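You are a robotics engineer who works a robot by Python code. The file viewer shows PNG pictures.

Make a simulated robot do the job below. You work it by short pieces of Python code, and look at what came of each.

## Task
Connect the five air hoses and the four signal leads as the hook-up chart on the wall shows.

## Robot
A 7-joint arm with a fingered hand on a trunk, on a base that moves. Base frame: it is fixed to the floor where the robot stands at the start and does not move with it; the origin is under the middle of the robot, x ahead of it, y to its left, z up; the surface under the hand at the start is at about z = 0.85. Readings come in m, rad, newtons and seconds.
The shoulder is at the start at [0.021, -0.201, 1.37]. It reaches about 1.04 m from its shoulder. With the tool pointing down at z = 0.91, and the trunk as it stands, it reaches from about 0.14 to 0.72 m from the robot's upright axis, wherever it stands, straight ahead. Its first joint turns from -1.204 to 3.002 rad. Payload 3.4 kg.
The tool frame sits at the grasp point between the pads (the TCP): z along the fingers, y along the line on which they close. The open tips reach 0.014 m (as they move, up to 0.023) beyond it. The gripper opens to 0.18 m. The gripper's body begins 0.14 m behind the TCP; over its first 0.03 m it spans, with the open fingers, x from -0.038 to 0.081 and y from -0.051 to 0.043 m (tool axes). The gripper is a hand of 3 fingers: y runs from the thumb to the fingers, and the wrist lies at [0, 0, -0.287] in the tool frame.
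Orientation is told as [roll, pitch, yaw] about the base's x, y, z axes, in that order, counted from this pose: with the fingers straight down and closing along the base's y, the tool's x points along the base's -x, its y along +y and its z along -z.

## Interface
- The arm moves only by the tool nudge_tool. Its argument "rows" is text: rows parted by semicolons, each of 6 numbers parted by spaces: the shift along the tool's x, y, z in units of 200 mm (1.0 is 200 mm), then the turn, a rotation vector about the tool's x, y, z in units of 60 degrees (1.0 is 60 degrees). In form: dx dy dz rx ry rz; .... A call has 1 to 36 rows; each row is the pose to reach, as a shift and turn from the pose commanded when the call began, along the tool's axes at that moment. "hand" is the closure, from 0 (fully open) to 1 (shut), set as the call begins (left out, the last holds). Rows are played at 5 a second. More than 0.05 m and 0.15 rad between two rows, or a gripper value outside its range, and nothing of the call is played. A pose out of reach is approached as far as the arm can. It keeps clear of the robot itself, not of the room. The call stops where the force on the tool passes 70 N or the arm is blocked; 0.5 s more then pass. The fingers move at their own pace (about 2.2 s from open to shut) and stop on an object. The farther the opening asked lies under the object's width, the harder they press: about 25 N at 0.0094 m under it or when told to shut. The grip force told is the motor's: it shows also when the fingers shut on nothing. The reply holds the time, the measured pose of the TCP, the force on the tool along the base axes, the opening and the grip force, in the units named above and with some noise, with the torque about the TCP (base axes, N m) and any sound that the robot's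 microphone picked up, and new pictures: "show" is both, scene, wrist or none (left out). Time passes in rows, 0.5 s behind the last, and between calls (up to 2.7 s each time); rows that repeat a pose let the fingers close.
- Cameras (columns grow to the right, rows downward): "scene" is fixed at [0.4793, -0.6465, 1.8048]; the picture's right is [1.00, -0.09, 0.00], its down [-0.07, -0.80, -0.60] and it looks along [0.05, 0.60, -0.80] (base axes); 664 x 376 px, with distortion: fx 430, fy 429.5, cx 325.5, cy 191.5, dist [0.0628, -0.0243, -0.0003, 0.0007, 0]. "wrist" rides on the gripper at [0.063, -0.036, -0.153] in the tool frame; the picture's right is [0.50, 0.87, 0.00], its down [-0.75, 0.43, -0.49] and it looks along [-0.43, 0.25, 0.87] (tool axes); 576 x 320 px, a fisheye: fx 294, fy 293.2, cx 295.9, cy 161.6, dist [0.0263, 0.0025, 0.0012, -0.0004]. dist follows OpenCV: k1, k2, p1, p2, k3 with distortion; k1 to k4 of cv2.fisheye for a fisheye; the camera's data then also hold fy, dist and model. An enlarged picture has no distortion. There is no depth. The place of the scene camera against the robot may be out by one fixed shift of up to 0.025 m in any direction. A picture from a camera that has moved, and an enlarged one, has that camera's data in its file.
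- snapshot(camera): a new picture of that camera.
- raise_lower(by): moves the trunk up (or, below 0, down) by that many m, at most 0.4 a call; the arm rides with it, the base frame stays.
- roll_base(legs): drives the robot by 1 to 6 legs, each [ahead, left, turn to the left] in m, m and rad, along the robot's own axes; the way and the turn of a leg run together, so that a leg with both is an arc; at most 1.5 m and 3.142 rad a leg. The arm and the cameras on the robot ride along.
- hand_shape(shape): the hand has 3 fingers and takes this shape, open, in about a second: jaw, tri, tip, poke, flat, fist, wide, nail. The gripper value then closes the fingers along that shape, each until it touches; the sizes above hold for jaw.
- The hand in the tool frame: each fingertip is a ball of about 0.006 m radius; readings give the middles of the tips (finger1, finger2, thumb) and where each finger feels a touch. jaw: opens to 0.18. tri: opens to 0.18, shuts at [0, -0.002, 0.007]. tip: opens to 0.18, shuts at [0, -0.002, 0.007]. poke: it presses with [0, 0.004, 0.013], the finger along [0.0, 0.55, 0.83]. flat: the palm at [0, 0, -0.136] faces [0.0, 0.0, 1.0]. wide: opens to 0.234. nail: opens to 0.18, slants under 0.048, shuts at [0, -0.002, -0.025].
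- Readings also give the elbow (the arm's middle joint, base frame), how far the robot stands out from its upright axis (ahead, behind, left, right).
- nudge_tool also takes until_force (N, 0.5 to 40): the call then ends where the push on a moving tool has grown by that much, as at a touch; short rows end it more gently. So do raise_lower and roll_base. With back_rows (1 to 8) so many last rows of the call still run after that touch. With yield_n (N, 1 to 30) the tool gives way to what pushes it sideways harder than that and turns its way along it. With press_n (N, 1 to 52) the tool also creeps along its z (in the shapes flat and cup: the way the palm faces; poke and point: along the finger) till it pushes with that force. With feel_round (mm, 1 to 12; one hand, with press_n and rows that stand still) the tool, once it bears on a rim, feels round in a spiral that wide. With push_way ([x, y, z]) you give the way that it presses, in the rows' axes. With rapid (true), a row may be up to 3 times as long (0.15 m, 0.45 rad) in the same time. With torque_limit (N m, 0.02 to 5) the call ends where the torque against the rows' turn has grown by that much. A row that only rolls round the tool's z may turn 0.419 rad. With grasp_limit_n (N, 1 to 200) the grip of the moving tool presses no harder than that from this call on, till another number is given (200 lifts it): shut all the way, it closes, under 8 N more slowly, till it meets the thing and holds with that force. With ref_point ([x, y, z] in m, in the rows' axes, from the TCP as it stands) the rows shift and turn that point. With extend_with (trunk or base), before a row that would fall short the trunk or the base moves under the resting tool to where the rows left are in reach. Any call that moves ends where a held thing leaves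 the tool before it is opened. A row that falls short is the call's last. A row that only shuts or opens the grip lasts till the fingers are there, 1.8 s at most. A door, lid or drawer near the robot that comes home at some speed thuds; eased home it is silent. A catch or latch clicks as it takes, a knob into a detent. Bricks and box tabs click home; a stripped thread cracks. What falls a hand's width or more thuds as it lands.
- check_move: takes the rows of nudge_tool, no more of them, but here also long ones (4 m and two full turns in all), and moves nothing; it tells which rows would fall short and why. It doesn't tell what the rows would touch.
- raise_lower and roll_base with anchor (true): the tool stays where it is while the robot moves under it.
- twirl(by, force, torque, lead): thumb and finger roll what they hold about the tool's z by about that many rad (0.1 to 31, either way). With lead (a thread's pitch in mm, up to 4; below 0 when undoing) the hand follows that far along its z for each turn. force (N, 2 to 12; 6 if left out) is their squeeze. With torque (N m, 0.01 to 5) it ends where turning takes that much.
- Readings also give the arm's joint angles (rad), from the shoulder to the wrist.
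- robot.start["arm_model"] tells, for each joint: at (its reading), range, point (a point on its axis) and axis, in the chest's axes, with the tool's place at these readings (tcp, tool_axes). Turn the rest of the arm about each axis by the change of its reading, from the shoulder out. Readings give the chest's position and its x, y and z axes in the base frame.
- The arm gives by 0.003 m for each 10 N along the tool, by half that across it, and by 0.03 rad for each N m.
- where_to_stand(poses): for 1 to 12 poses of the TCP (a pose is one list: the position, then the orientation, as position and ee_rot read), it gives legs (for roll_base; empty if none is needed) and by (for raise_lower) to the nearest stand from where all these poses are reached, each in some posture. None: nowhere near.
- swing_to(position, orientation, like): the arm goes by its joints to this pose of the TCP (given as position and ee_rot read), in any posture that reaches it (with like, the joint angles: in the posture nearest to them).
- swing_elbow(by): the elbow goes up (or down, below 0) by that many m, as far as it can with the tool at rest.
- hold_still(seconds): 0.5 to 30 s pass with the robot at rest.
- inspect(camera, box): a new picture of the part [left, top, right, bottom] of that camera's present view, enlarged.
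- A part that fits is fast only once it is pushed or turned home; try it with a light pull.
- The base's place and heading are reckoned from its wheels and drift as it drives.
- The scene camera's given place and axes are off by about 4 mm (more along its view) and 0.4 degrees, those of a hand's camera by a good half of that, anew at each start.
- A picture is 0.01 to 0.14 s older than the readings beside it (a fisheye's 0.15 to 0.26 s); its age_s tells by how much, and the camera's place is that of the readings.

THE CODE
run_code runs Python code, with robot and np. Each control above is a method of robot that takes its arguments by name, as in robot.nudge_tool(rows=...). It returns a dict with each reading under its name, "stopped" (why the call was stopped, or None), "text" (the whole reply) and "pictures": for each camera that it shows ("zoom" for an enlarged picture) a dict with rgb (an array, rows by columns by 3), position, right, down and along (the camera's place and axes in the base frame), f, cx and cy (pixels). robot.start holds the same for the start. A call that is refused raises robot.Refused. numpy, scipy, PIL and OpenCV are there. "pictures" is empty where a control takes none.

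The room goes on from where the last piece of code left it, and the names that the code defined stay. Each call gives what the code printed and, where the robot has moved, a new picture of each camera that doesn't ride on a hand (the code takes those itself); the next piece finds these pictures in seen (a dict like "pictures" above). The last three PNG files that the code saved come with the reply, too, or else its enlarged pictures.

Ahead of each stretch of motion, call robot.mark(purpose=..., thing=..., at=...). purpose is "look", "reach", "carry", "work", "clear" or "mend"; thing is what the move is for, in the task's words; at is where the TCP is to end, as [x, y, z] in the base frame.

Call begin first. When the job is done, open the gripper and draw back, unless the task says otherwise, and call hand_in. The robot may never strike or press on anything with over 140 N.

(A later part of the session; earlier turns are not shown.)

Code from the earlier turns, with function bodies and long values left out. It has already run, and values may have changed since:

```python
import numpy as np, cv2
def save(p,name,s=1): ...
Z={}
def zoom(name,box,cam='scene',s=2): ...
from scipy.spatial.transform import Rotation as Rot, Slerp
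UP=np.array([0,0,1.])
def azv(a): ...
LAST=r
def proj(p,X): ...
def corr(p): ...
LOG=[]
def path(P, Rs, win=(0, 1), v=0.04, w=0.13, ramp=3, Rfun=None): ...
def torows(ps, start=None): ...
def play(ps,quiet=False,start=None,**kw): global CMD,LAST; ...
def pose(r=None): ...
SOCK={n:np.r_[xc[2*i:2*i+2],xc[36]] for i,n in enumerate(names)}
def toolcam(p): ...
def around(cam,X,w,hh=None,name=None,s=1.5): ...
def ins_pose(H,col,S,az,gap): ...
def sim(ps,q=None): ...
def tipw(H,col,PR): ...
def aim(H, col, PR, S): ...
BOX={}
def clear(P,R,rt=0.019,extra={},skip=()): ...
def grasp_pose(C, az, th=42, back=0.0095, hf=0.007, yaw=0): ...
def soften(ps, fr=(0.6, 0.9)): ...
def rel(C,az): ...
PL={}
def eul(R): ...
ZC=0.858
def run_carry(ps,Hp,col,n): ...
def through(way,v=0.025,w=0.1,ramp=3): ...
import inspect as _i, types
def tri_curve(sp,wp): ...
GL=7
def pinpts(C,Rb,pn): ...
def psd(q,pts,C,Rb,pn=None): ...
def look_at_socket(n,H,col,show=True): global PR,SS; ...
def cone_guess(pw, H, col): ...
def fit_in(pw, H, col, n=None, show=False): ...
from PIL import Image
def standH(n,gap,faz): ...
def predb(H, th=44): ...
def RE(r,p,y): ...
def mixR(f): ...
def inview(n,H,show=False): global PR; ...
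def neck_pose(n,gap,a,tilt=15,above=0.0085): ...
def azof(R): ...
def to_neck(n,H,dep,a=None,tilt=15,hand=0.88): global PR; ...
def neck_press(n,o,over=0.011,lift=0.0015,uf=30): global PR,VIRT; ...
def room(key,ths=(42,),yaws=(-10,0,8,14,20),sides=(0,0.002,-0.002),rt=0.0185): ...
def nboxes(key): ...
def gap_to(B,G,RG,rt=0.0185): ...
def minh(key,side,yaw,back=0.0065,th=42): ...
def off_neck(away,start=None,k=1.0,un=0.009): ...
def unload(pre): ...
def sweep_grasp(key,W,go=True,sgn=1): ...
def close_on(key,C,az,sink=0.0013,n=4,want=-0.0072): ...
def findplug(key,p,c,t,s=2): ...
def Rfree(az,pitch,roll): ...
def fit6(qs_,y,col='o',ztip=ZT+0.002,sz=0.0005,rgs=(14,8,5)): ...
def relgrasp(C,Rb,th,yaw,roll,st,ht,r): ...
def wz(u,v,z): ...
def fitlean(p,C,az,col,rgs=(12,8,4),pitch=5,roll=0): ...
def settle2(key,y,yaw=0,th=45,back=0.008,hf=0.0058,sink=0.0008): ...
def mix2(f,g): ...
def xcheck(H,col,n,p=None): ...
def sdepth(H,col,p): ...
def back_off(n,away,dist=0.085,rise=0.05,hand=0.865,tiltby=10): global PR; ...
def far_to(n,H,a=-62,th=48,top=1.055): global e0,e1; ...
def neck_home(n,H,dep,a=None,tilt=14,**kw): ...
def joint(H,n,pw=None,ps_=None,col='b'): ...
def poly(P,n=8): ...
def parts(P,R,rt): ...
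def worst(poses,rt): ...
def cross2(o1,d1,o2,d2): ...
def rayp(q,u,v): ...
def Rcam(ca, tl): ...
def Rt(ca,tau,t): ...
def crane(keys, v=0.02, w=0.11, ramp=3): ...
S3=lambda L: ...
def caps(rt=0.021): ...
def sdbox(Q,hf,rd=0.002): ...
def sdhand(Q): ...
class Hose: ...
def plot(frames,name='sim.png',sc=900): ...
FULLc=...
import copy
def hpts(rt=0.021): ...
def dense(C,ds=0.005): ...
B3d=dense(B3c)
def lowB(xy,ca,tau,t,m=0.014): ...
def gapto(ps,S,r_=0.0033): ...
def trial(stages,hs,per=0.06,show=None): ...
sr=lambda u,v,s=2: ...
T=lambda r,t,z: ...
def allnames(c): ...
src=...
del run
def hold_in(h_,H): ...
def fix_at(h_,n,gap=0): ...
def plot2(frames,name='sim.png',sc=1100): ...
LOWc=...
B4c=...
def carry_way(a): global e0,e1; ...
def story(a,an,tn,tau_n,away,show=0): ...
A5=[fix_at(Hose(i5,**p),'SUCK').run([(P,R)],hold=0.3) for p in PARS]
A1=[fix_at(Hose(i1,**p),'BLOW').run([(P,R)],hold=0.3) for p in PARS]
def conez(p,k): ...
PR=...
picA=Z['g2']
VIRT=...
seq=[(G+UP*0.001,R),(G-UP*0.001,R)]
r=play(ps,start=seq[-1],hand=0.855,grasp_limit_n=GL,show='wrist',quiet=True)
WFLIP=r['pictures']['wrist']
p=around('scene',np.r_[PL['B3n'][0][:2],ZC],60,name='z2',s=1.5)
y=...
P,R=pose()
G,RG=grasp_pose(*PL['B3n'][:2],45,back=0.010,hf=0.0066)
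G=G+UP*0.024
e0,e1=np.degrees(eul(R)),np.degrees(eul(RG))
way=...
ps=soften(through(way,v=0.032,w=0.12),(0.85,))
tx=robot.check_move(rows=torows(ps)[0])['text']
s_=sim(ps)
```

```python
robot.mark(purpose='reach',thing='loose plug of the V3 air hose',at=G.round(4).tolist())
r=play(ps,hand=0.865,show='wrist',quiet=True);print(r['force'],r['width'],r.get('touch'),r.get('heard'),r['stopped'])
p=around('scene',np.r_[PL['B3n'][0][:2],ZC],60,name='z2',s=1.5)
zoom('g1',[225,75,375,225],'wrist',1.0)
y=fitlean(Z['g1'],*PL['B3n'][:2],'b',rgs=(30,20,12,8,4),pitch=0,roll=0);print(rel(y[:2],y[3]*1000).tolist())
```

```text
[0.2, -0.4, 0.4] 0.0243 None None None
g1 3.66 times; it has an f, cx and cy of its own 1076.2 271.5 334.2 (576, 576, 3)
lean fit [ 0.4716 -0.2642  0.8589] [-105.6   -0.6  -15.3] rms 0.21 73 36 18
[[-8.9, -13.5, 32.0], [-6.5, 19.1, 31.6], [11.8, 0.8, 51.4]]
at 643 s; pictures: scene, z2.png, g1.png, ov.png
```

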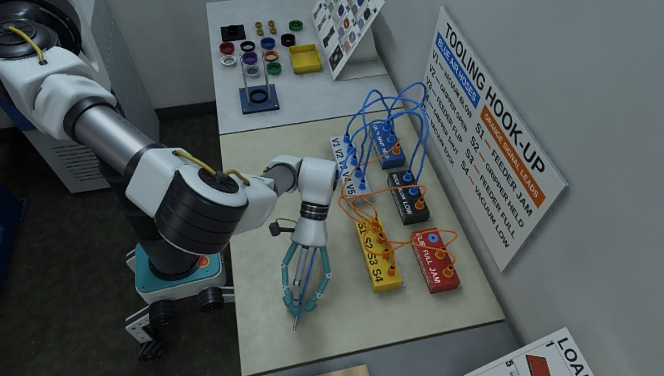

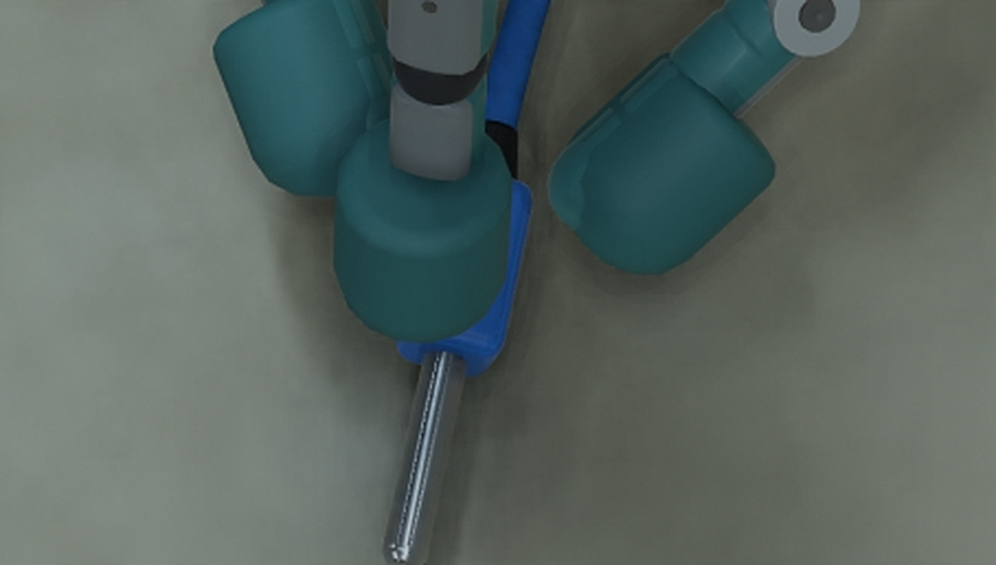

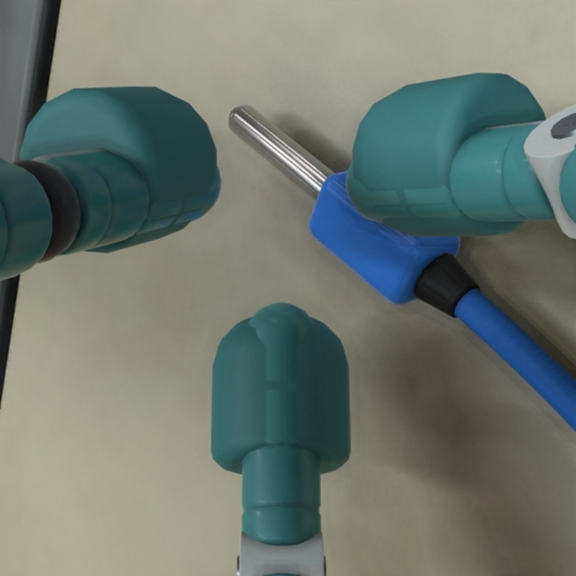

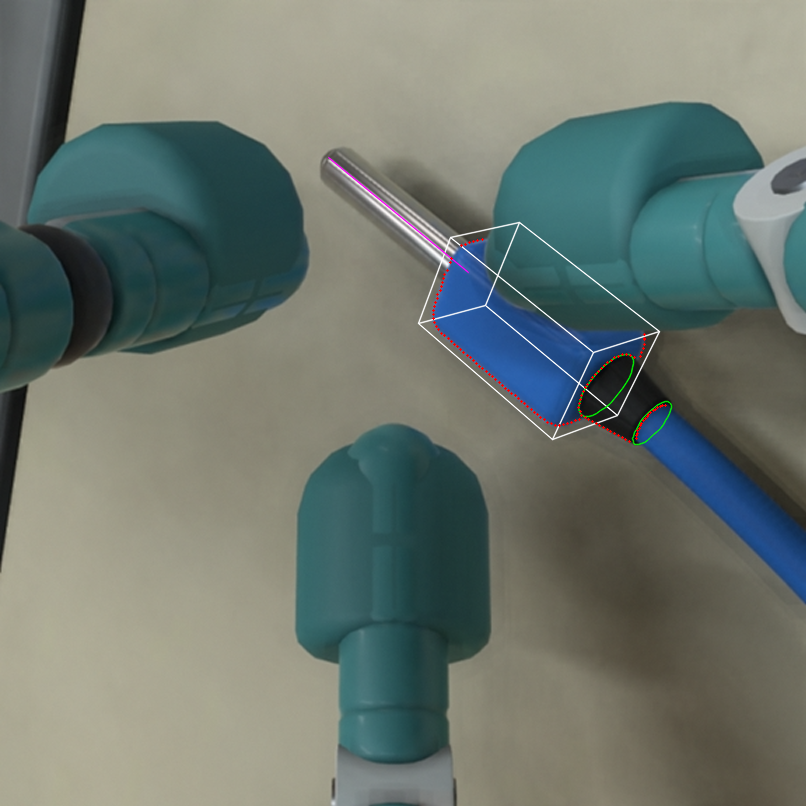

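```python
H=settle2('B3n',y,yaw=0,th=45,back=0.009,hf=0.0058,sink=0.0012);print(LAST.get('heard'))
around('scene',np.array([0.745,-0.12,0.94]),170,name='z1',s=2);save(WFLIP,'w.png',2)
```

```text
g1 4.27 times; it has an f, cx and cy of its own 1255.4 269.0 340.8 (576, 576, 3)
lean fit [ 0.4706 -0.2641  0.859 ] [-105.1    0.7  -17.3] rms 0.32 138 32 23
[[-7.3, -14.7, 5.7], [-7.0, 16.4, 5.4], [10.9, 0.3, 24.7]] [[0.0145, 0.0108, 0.0135], [-0.0141, 0.0107, 0.0145], None] [0.0, 0.1, 1.7]
grip 7.2 0.0116 [0.1, -0.4, 2.0] [[0.0107, 0.0045, 0.0064], [-0.0109, 0.0046, 0.0069], [-0.0003, -0.0074, 0.006]] [[0.0068, 0.0054, 0.0064], [-0.0074, 0.0046, 0.0065], [-0.0001, -0.005, 0.01]]
g2 5.28 times; it has an f, cx and cy of its own 1553.3 306.5 476.9 (576, 576, 3)
C [ 1.3  0.8 11.5] th 43.6 yaw 2.3 roll 1.9 tip [  3.1 -28.8  42.6] rms 0.50 53 51 25 109
depth votes [2.2 3.4 2.2] -> 2.5 C [ 0.4  1.5 13.7] tips [[-7.0, -10.5, 3.2], [-7.6, 11.1, 2.1], [0.5, 1.1, 11.7]]
None
at 646 s; pictures: scene, ov.png, z1.png, w.png
```

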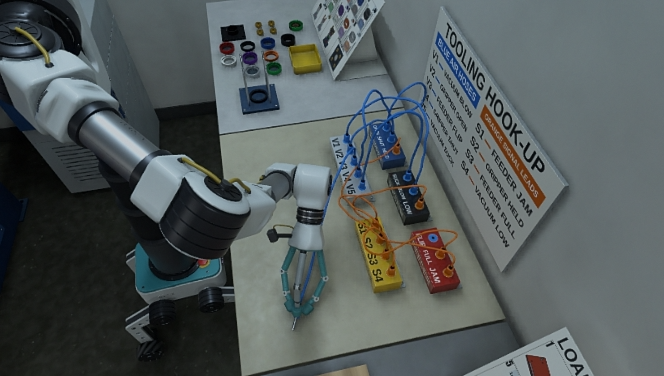

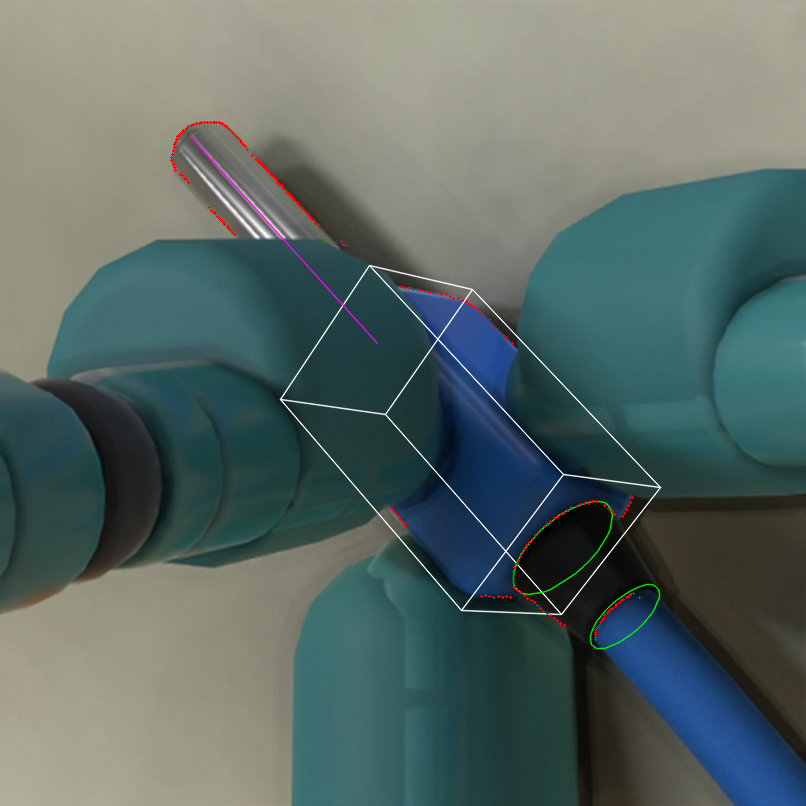

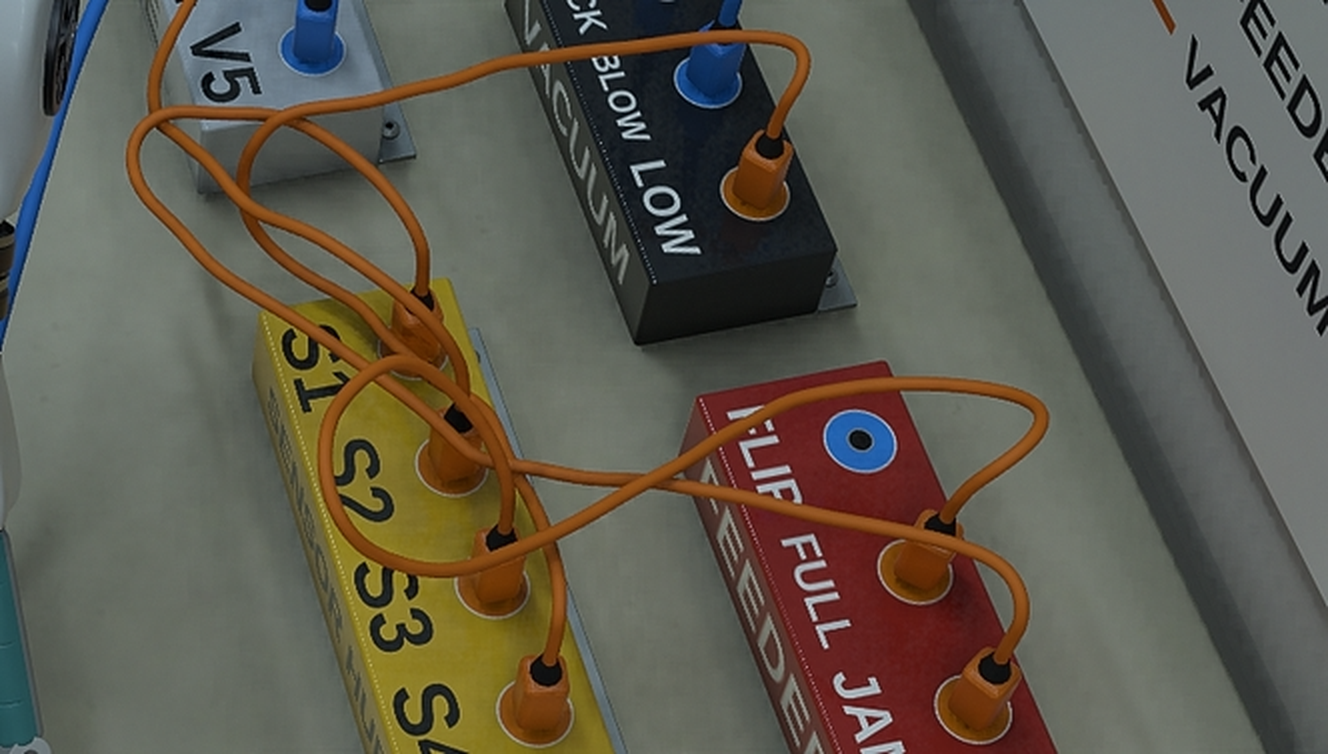

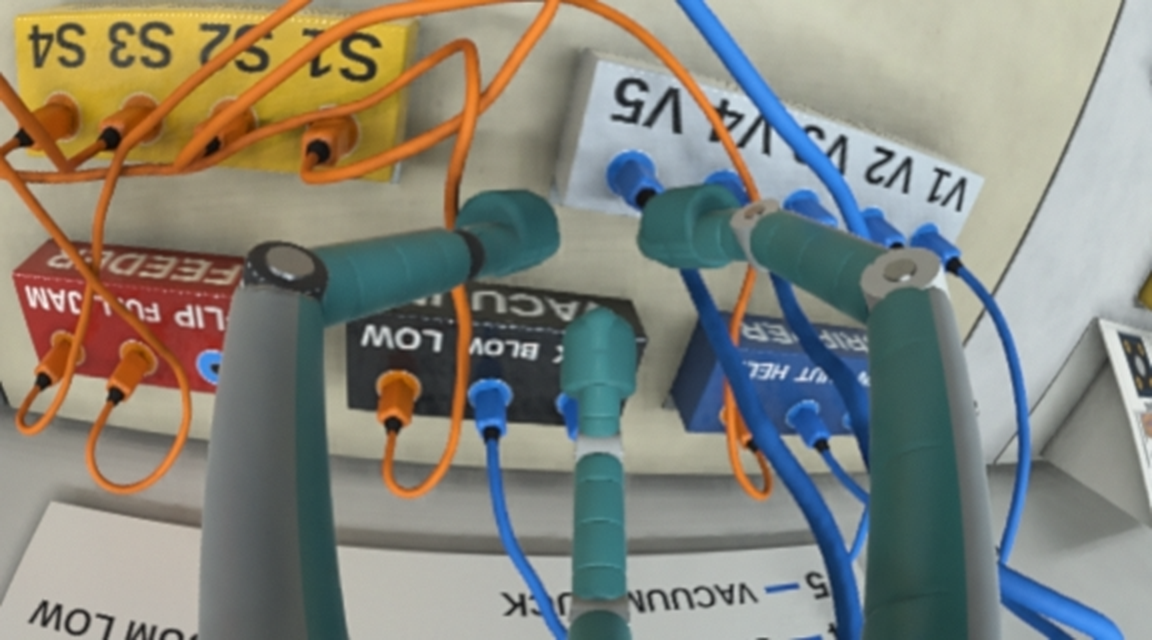

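```python
qs=corr(Z['z1']);wr=corr(WFLIP)
FULLs=[(942,518),(970,485),(1015,455),(1042,422),(1025,398),(975,386),(900,383),(830,392),(770,410),(710,445),(650,482),(580,520),(510,555),(450,570),(390,562),(345,528),(327,470),(335,405),(375,370),(415,365),(460,400),(495,450),(507,520)]
print('FULL');tri_curve(FULLs,[(112,400),(93,445),(98,475),(125,489),(160,472),(182,430),(183,385),(165,352),(130,318),(90,272),(40,215),(5,170)])
JAMs=[(997,660),(1020,610),(1005,570),(950,543),(870,523),(790,508),(700,488),(620,478),(520,467),(470,450),(410,398),(330,340),(240,285),(170,225),(133,165),(150,120),(220,114),(290,118),(360,165),(410,220),(423,290)]
print('JAM');tri_curve(JAMs,[(38,385),(20,420),(35,432),(62,400),(80,340),(95,280),(100,215),(118,155),(170,105),(240,50),(300,5)])
W2=[r_ for r_ in LOG if abs(r_['time']-578.9)<0.2][0]['pictures']['wrist'];wr=corr(W2)
print('FULL again');tri_curve(FULLs,[(468,420),(480,455),(505,467),(530,440),(523,395),(490,360),(440,348),(380,353)])
```

```text
FULL
(112, 400) [([0.822, -0.169, 0.926], np.float64(0.1)), ([0.783, -0.144, 0.962], np.float64(0.0))]
(93, 445) [([0.829, -0.169, 0.951], np.float64(0.1)), ([0.798, -0.15, 0.975], np.float64(0.0))]
(98, 475) [([0.84, -0.165, 0.96], np.float64(0.0)), ([0.818, -0.152, 0.975], np.float64(0.1))]
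(125, 489) [([0.844, -0.15, 0.961], np.float64(0.3))]
(160, 472) [([0.853, -0.141, 0.939], np.float64(0.0)), ([0.849, -0.139, 0.942], np.float64(0.1))]
(182, 430) [([0.855, -0.14, 0.906], np.float64(0.1)), ([0.824, -0.126, 0.933], np.float64(0.1))]
(183, 385) [([0.839, -0.145, 0.887], np.float64(0.1)), ([0.797, -0.125, 0.929], np.float64(0.0))]
(165, 352) [([0.777, -0.131, 0.933], np.float64(0.1))]
(130, 318) [([0.757, -0.143, 0.939], np.float64(0.0))]
(90, 272) [([0.735, -0.156, 0.945], np.float64(0.0))]
(40, 215) [([0.709, -0.172, 0.953], np.float64(0.1))]
(5, 170) [([0.691, -0.182, 0.959], np.float64(0.1)), ([0.679, -0.163, 0.98], np.float64(0.7))]
JAM
(38, 385) [([0.826, -0.216, 0.926], np.float64(0.2)), ([0.79, -0.187, 0.958], np.float64(0.1))]
(20, 420) [([0.826, -0.212, 0.952], np.float64(0.1)), ([0.811, -0.2, 0.963], np.float64(0.0))]
(35, 432) [([0.826, -0.202, 0.954], np.float64(1.6))]
(62, 400) [([0.835, -0.204, 0.924], np.float64(0.0)), ([0.811, -0.186, 0.945], np.float64(0.1))]
(80, 340) [([0.775, -0.17, 0.94], np.float64(0.1))]
(95, 280) [([0.742, -0.158, 0.939], np.float64(0.1))]
(100, 215) [([0.712, -0.152, 0.941], np.float64(0.1))]
(118, 155) [([0.687, -0.144, 0.94], np.float64(0.0)), ([0.649, -0.093, 1.023], np.float64(0.0))]
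(170, 105) [([0.665, -0.122, 0.942], np.float64(0.0)), ([0.636, -0.08, 1.026], np.float64(0.1))]
(240, 50) [([0.643, -0.099, 0.943], np.float64(0.0)), ([0.625, -0.069, 1.021], np.float64(0.1))]
(300, 5) [([0.626, -0.083, 0.942], np.float64(0.1)), ([0.617, -0.062, 1.014], np.float64(0.1))]
FULL again
(468, 420) [([0.823, -0.168, 0.927], np.float64(0.0)), ([0.797, -0.143, 0.963], np.float64(0.1))]
(480, 455) [([0.831, -0.168, 0.951], np.float64(0.1)), ([0.812, -0.151, 0.974], np.float64(0.1))]
(505, 467) [([0.844, -0.161, 0.959], np.float64(0.1)), ([0.834, -0.153, 0.969], np.float64(0.0))]
(530, 440) [([0.85, -0.143, 0.946], np.float64(0.0))]
(523, 395) [([0.85, -0.143, 0.906], np.float64(0.1)), ([0.829, -0.127, 0.933], np.float64(0.1))]
(490, 360) [([0.799, -0.124, 0.928], np.float64(0.0))]
(440, 348) [([0.769, -0.134, 0.932], np.float64(0.1))]
(380, 353) [([0.742, -0.152, 0.942], np.float64(0.0))]
at 646 s; pictures: none, as the robot has not moved
```

```python
FULLc=np.array([(0.82,-0.169,0.92),(0.829,-0.169,0.951),(0.841,-0.164,0.96),(0.849,-0.15,0.955),(0.85,-0.141,0.943),(0.826,-0.126,0.933),(0.798,-0.1245,0.9285),(0.777,-0.131,0.933),(0.757,-0.143,0.939),(0.735,-0.156,0.945),(0.709,-0.172,0.953),(0.691,-0.182,0.959),(0.668,-0.194,0.966),(0.644,-0.2,0.985),(0.626,-0.178,1.014),(0.638,-0.151,1.001),(0.654,-0.141,0.994),(0.68,-0.15,0.96),(0.689,-0.161,0.92)]);FULLd=dense(FULLc,0.003)
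JAMd=dense([(0.826,-0.216,0.92),(0.826,-0.212,0.952),(0.822,-0.2,0.955),(0.811,-0.186,0.945),(0.775,-0.17,0.94),(0.742,-0.158,0.939),(0.712,-0.152,0.941),(0.687,-0.144,0.94),(0.643,-0.099,0.943),(0.6,-0.05,0.945)],0.003)
OTH=[(B4c,(0,160,255)),(FULLd,(255,140,0)),(JAMd,(255,140,0)),(LOWc,(255,140,0)),(A5[1].x,(0,160,255)),(A1[1].x,(0,160,255))]
src2=src.replace("Q0=Q;S0=S;","if s.post is not None:\n            for a_,b_ in s.post:\n                V=S-a_;V=V-np.clip(V@(b_-a_)/((b_-a_)@(b_-a_)),0,1)[:,None]*(b_-a_);l_=np.sqrt((V*V).sum(1));G+=V/l_[:,None]*(np.maximum(0.009-l_,0)*100)[:,None]\n        Q0=Q;S0=S;")
exec(src2);Hose.run=run;del run;Hose.post=None
n='FLIP';P0,R0v=pose();pin=R0v@H[1][:,0];Cw=P0+R0v@H[0];Hp=predb(H,37)
i3=[(0.654,0.138,0.928),(0.648,0.128,0.975),(0.625,0.08,0.995),(0.59,0.0,0.96),(0.545,-0.08,0.90),(0.505,-0.16,0.862),Cw-pin*0.022,Cw+pin*0.038]
A3=[]
for p in (dict(Lg=0.125,fr=0.05,mu=0.7,nh=24),dict(Lg=0.125,fr=0.2,mu=0.4,nh=25)):
    h_=hold_in(Hose(i3,**p),H);h_.post=[(np.array([0.664,0.051,0.9]),np.array([0.68,0.068,1.07])),(np.array([0.659,0.095,0.9]),np.array([0.675,0.11,1.07]))];A3.append(h_.run([(P0,R0v)],hold=0.3))
print(A3[0].len0)
def flip_way(a,dxy):
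    global e0,e1
    Pi,Ri=ins_pose(Hp,'b',SOCK[n]+np.r_[dxy,0],a,0.016);e0,e1=np.degrees(eul(R0v)),np.degrees(eul(Ri))
    way=[(P0,R0v),(P0+np.array([0.004,0.015,0.04]),mix2(0.06,0.03)),(np.array([0.53,-0.18,1.02]),mix2(0.4,0.4)),(np.array([0.63,-0.125,1.095]),mix2(0.68,0.8)),(np.array([0.735,-0.13,1.075]),mix2(0.88,0.97)),(Pi+np.array([-0.012,0,0.06]),Ri),(Pi+UP*0.022+np.array([-0.001,0,0]),Ri),(Pi,Ri)]
    return way,Pi,Ri
def story3(a,dxy,an,away,show=0):
    way,Pi,Ri=flip_way(a,dxy);Pa=Pi-np.r_[dxy,0];Pn,Rn=neck_pose(n,0.015,an,14);Ph=Pn-UP*0.015;w_=azv(away)
    st=[through(way[:4],v=0.02),through(way[3:],v=0.015)+[(Pi-UP*0.013,Ri),(Pa-UP*0.013,Ri),(Pa-UP*0.031,Ri)],path([Pa-UP*0.031,Pn],[Ri,Rn],v=0.01,w=0.06,ramp=2)+[(Ph,Rn)],path([Ph,Ph+UP*0.04,Ph+UP*0.08+w_*0.02,Ph+UP*0.14+w_*0.12],[Rn,Rn],v=0.012,ramp=2)]
    print(a,'arm',sim(st[0]+st[1])[-1].round(2)[:8],'FULL',[gapto(s_,FULLd,0.002) for s_ in st],'JAM',[gapto(s_,JAMd,0.002) for s_ in st],[min(clear(*x,0.014) for x in s_) for s_ in st[1:3]])
    fr=[]
    for j in range(2):
        h_=copy.deepcopy(A3[j]);o=[]
        for i,s_ in enumerate(st):
            if i==2: fix_at(h_,n,0.008)
            h_.run(s_,per=0.07,hold=0.1);o.append([(float(c[1]),float(c[2])) for c in h_.hooked() if c[2]<-0.15 and 0<c[1]<0.2])
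            if j==show: fr.append(((h_.x.copy(),),s_[-1]))
        print(o)
    return fr
def plot3(fr):
    sh=np.array([0,0.09,0]);global BOX,OTH
    B_,O_=BOX,OTH;BOX={k:(b[0]+sh,b[1],b[2]) for k,b in B_.items()};OTH=[(S_+sh,c) for S_,c in O_]
    try: plot2([([x+sh for x in xs],(P+sh,R)) for xs,(P,R) in fr])
    finally: BOX,OTH=B_,O_
plot3(story3(40,np.array([-0.006,-0.021]),45,-140))
```

```text
0.5614979920524228
40 arm [ 1.32  1.07 -1.77  1.38  1.7  -0.5  -0.33  0.  ] FULL [40, -3, -9, -10] JAM [88, -8, -10, 3] [(np.float64(11.4), 'plug FULL'), (np.float64(17.7), 'plug FULL')]
[[], [], [], []]
[[], [], [], []]
at 646 s; pictures: sim.png
```

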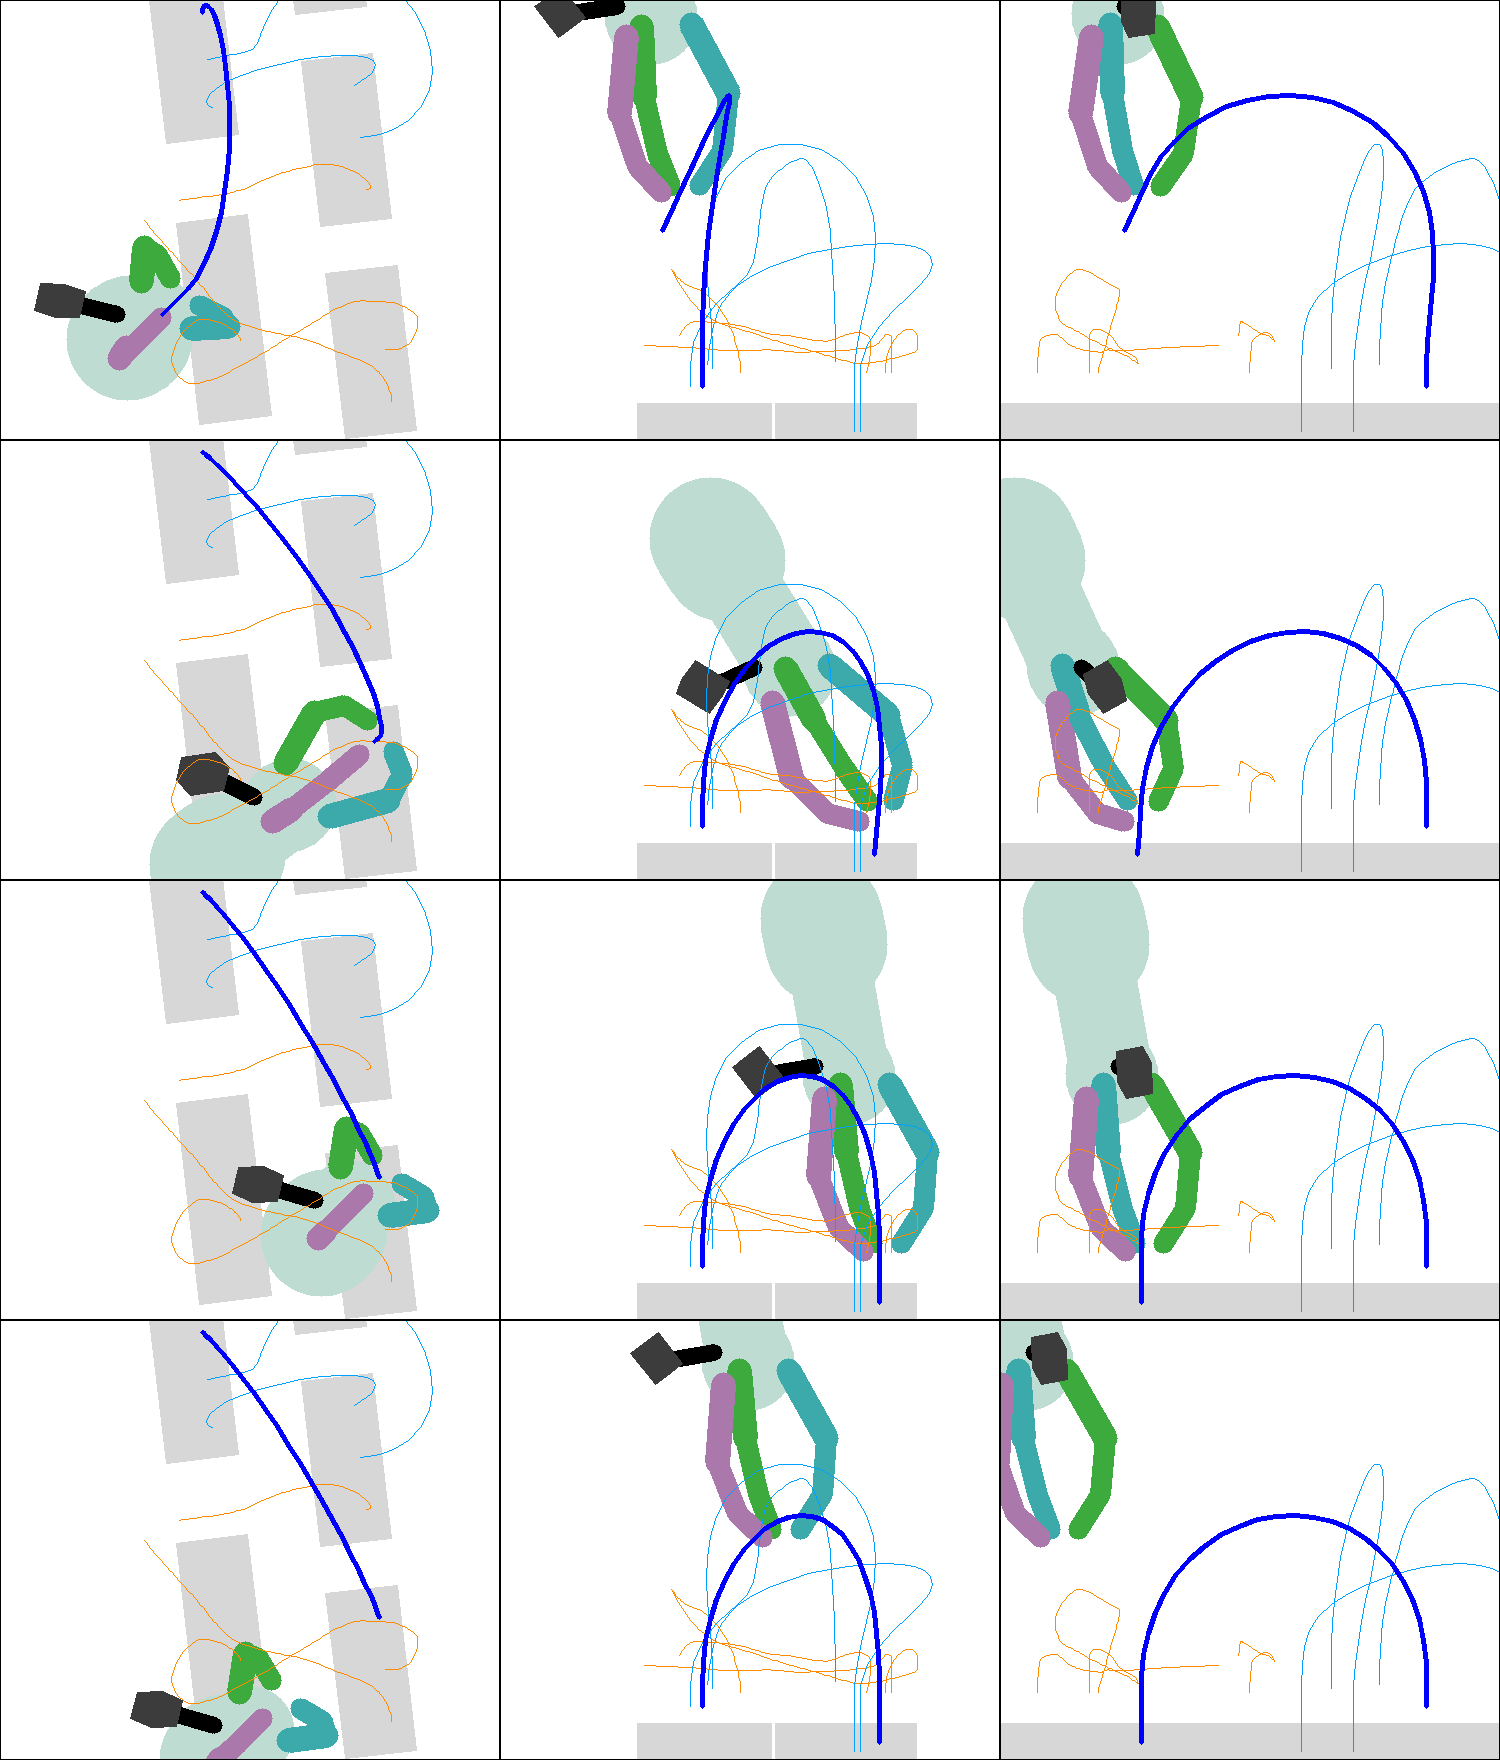

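```python
dxy=np.array([-0.006,-0.021]);Pi,Ri=ins_pose(Hp,'b',SOCK[n]+np.r_[dxy,0],40,0.018);e0,e1=np.degrees(eul(R0v)),np.degrees(eul(Ri))
way=[(P0,R0v),(P0+np.array([0.008,0.016,0.04]),mix2(0.06,0.03)),(np.array([0.535,-0.215,1.01]),mix2(0.4,0.35)),(np.array([0.63,-0.20,1.088]),mix2(0.68,0.7)),(np.array([0.735,-0.178,1.075]),mix2(0.9,0.95)),(Pi+np.array([-0.012,-0.005,0.058]),Ri),(Pi+UP*0.022+np.array([-0.001,0,0]),Ri),(Pi,Ri)]
ps=soften(through(way,v=0.027,w=0.11),(0.85,));tx=robot.check_move(rows=torows(ps)[0])['text'];s_=sim(ps)
pf=through(way,v=0.008);tipg=min(np.linalg.norm(np.vstack([FULLd,JAMd])-tipw(Hp,'b',x)[0],axis=1).min() for x in pf)
print(len(ps),tx[:22],s_[:,5].max(),'FULL',gapto(pf[:-8],FULLd,0.002),'tip',round(tipg*1000),'span',max(np.linalg.norm(x[0]-SOCK['V3']-UP*0.036) for x in ps))
h_=copy.deepcopy(A3[0]);h_.run(through(way,v=0.02),per=0.07,hold=0.2);print(h_.hooked());plot3([((h_.x.copy(),),ps[-1])])
```

```text
24 every row is in reach
 -0.5490789317145841 FULL 37 tip 18 span 0.4342266842206553
[(np.float64(0.52), np.float64(0.001), np.float64(0.016))]
at 646 s; pictures: scene, sim.png
```

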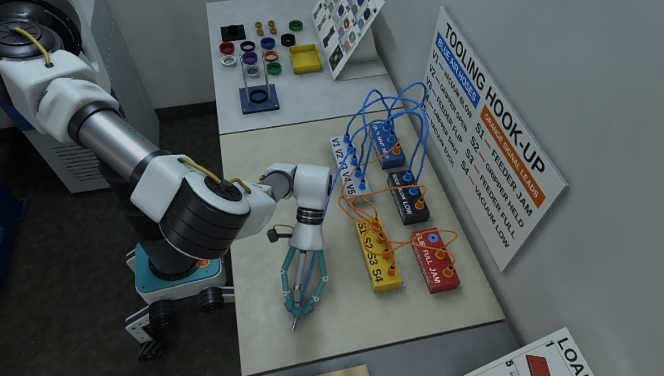

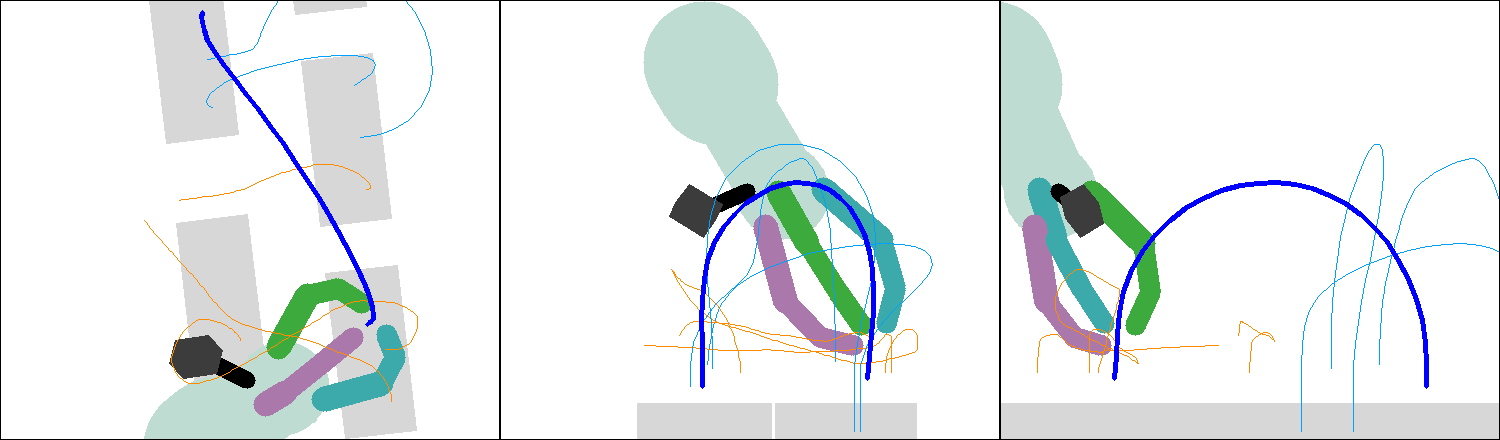

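```python
H=run_carry(ps,Hp,'b',n);print(LAST.get('heard'),LAST['force'])
Image.open('ov.png').save('ov3.png');around('scene',np.array([0.73,-0.02,1.0]),260,name='z1',s=2);save(LAST['pictures']['wrist'],'w.png',2)
```

```text
time: 651.9 | position: [0.8018, -0.1507, 0.9618] | ee_rot: [0.65, -0.043, -0.874] | force: [0.1, 0.2, -0.2] | torque: [-0.02, -0.04, 0.01] | width: 0.0115 | gripper_force: 7.7 | fingertips: [[0.0111, 0.0064, 0.006], [-0.0095, 0.0068, 0.0072], [0.0003, -0.0068, 0.0056]] | touch: [[0.0073, 0.006, 0.0073], [-0.006, 0.0062, 0.0072], [-0.0005, -0.0027, 0.009]] | joint angles: [1.381, 1.138, -1.768, 1.452, 1.677, -0.552, -0.309] | joints allow a turn about the tool's z of: [3.84, -2.618]
  n 24 err [ 2.1274 -0.7793  0.2128] [ 0.0619 -0.3137 -0.0444] stopped None
g2 5.28 times; it has an f, cx and cy of its own 1553.3 306.5 476.9 (576, 576, 3)
pnp [-0.6  0.2  0.1 -0.3 -0.7 -1.4] rms 0.15 ['LOW', 'FLIP', 'FULL'] dP [ 0.  -0.7 -0.3]
C [ 1.5  2.5 11.8] th 35.4 yaw 0.8 roll -0.4 tip [  2.1 -22.4  46.9] rms 0.68 15 81 30 62
depth votes [2.2 1.5 0.3] -> 1.1 C [ 1.1  2.9 12.8] tips [[-7.4, -10.1, 1.0], [-7.0, 10.5, 0.1], [-0.3, 0.7, 12.0]]
tip-FLIP [ -3.1 -22.6  19.8] dir [ 0.043 -0.003 -0.999]
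None [0.1, 0.2, -0.2]
at 652 s; pictures: scene, ov3.png, z1.png, w.png
```

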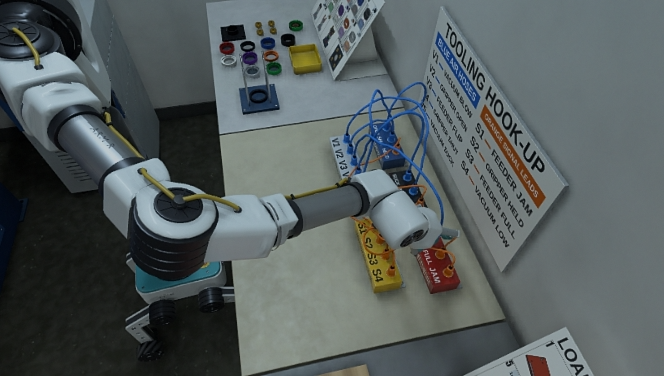

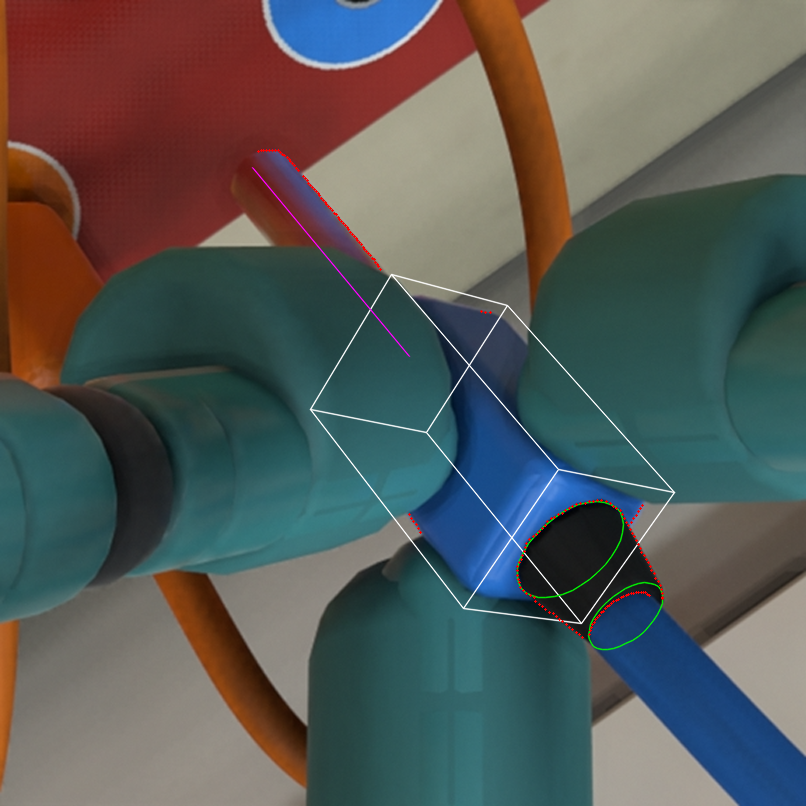

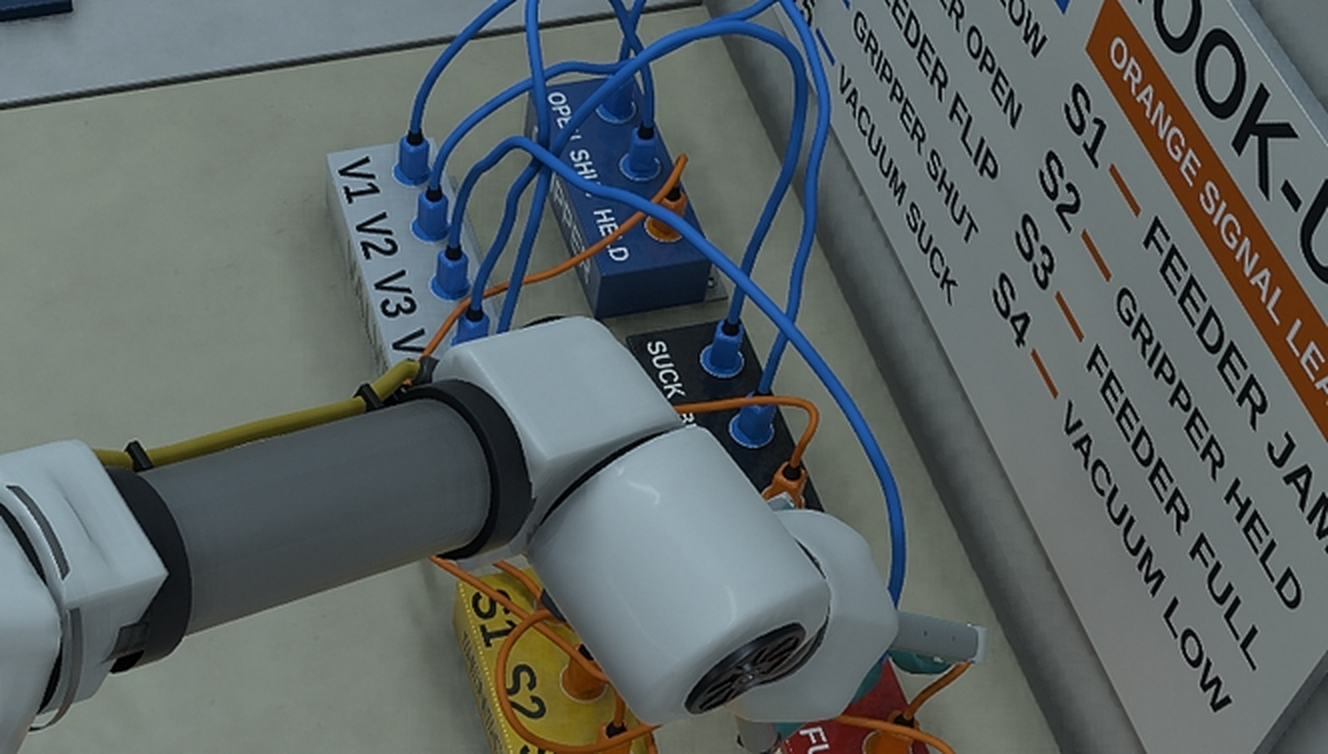

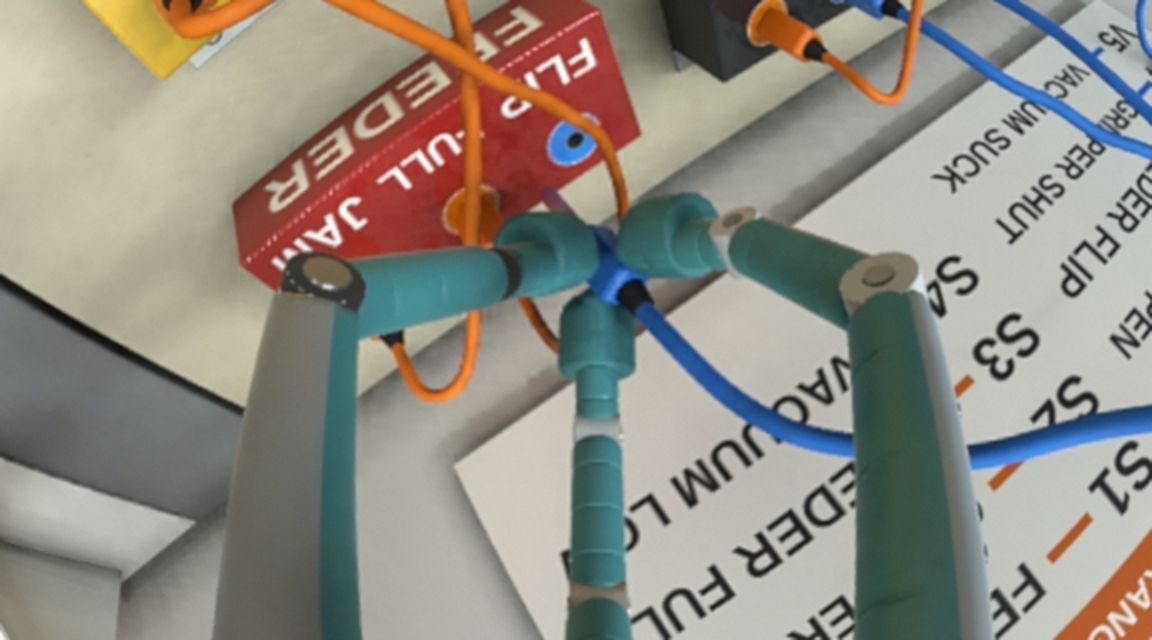

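```python
Pa,Ra,gap=aim(H,'b',PR,SOCK[n]);P,R=PR;d0=(P-Pa)*np.array([1,1,0]);print(d0,gap)
g4=0.004
pts=[Pa+d0+UP*0.015,Pa+d0+UP*0.009,Pa+d0*0.95+UP*(g4+0.001),Pa+d0*0.8+UP*g4,Pa+d0*0.55+UP*g4,Pa+d0*0.3+UP*g4,Pa+d0*0.1+UP*g4,Pa+UP*g4]
Rm=Slerp([0,1],Rot.from_matrix([R,Ra]))(0.5).as_matrix();seq=[(x,Rm if i==0 else Ra) for i,x in enumerate(pts)]
robot.mark(purpose='carry',thing='air hose plug over FLIP, easing the FULL lead aside',at=pts[-1].round(4).tolist())
r=play(seq,start=PR,quiet=True,show='wrist');print(r['force'],r.get('heard'),r['stopped'],r['fingertips'])
H=look_at_socket(n,H,'b');save(r['pictures']['wrist'],'w.png',2)
```

```text
[-0.0053 -0.0224  0.    ] 0.01978805584746579
[-0.1, -0.5, -0.8] None None [[0.0111, 0.0064, 0.006], [-0.0095, 0.0068, 0.0072], [0.0003, -0.0068, 0.0056]]
g2 5.28 times; it has an f, cx and cy of its own 1553.3 306.5 476.9 (576, 576, 3)
pnp [-0.3 -0.7  0.2 -0.2 -0.3 -0.4] rms 0.43 ['LOW', 'S4', 'FLIP'] dP [-0.3  0.1 -0.7]
C [ 1.7  2.2 11.4] th 36.5 yaw 1.3 roll 1.3 tip [  2.7 -23.4  45.9] rms 0.96 39 77 31 42
depth votes [2.2 2.  1.2] -> 1.7 C [ 1.1  2.6 12.9] tips [[-7.5, -10.2, 1.3], [-7.3, 10.4, -0.2], [-0.2, 1.1, 11.9]]
tip-FLIP [-2.2 -0.7  3.9] dir [-0.023 -0.005 -1.   ]
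at 654 s; pictures: scene, g2.png, ov.png, w.png
```

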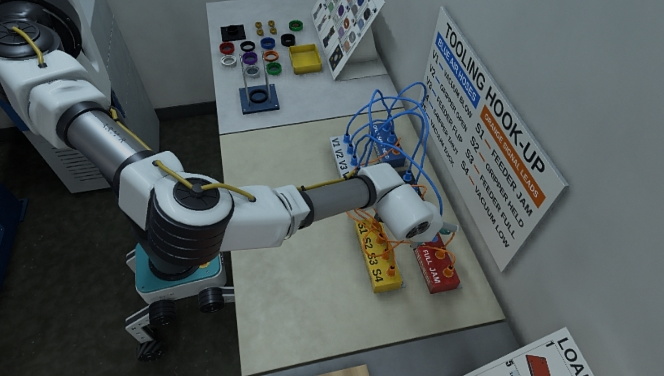

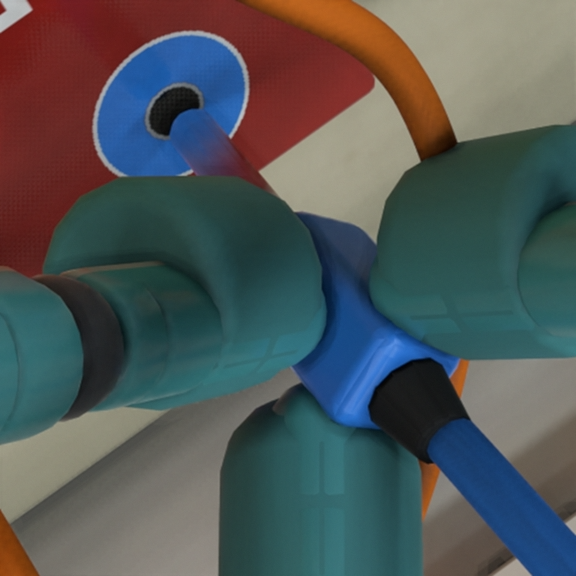

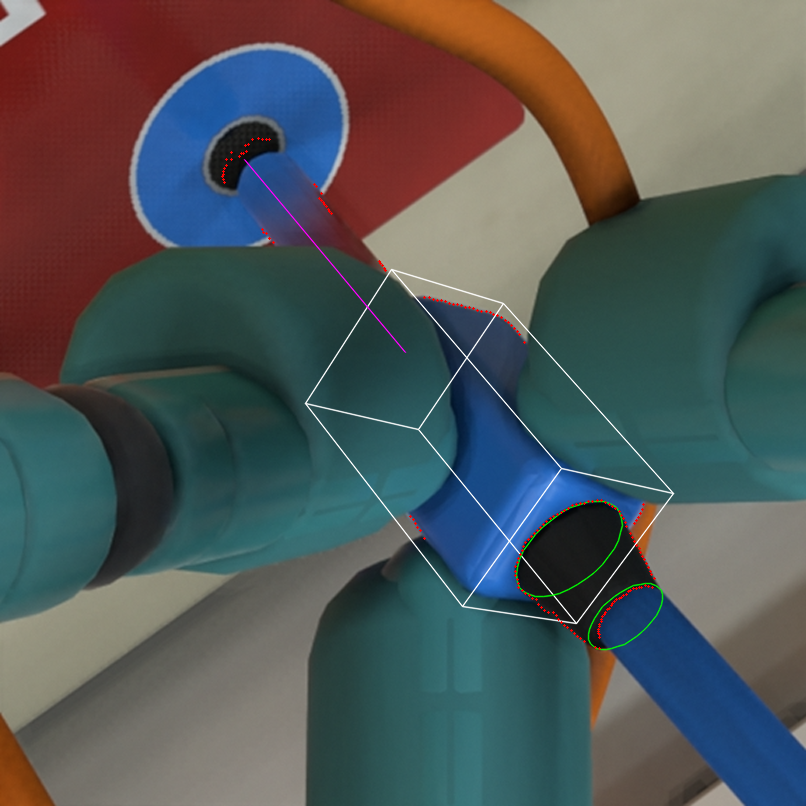

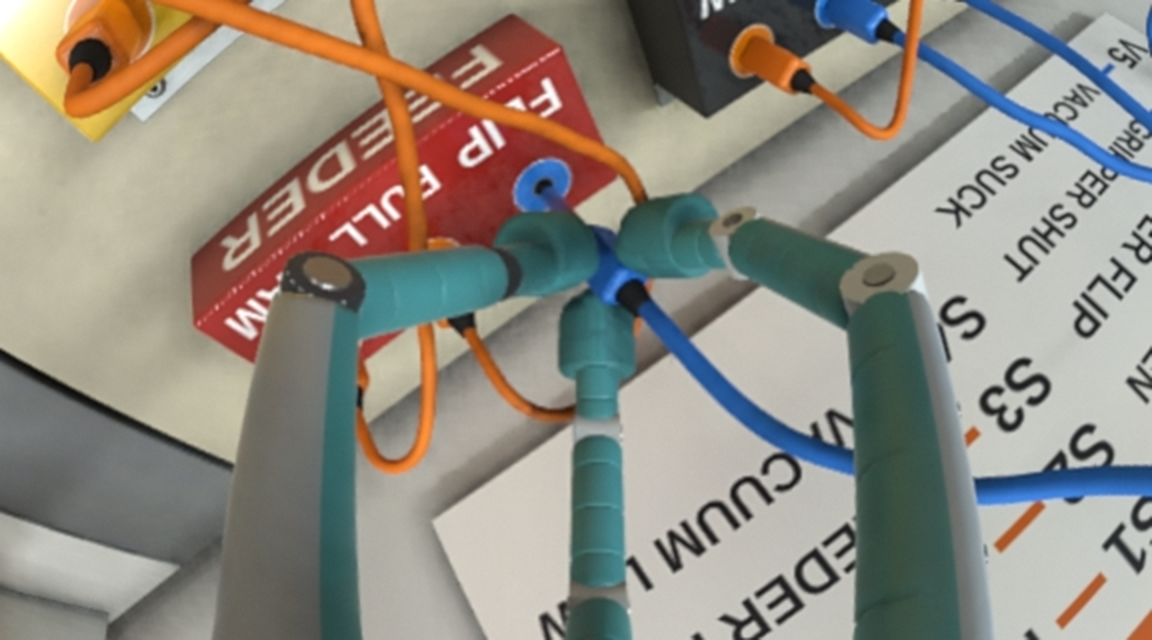

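```python
qt=toolcam(Z['g2']);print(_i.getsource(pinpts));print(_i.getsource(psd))
# pin outline points read by eye from the enlarged picture
big=cv2.resize(Z['g2']['rgb'][70:230,120:320],None,fx=6,fy=6,interpolation=cv2.INTER_CUBIC)
Hold=(np.array([0.0011,0.0029,0.0128]),None)
for Hx,col in ((H,(255,255,0)),):
    uv=(proj(qt,pinpts(*Hx))-[120,70]+.5)*6-.5;cv2.polylines(big,[cv2.convexHull(uv.astype(np.int32))],True,col,1)
Image.fromarray(np.clip(big*1.4,0,255).astype(np.uint8)).save('ov2.png')
```

```text
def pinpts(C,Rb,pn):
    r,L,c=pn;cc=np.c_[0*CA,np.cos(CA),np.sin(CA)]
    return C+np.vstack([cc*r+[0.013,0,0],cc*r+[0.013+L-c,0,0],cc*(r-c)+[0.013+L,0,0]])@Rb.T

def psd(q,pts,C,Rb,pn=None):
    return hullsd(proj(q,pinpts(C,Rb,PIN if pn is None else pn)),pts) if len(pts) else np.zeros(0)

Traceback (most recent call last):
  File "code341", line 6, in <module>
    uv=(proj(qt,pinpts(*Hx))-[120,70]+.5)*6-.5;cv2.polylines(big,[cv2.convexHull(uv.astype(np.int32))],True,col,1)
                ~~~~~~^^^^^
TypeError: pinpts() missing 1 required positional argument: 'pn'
at 654 s; pictures: none, as the robot has not moved
```

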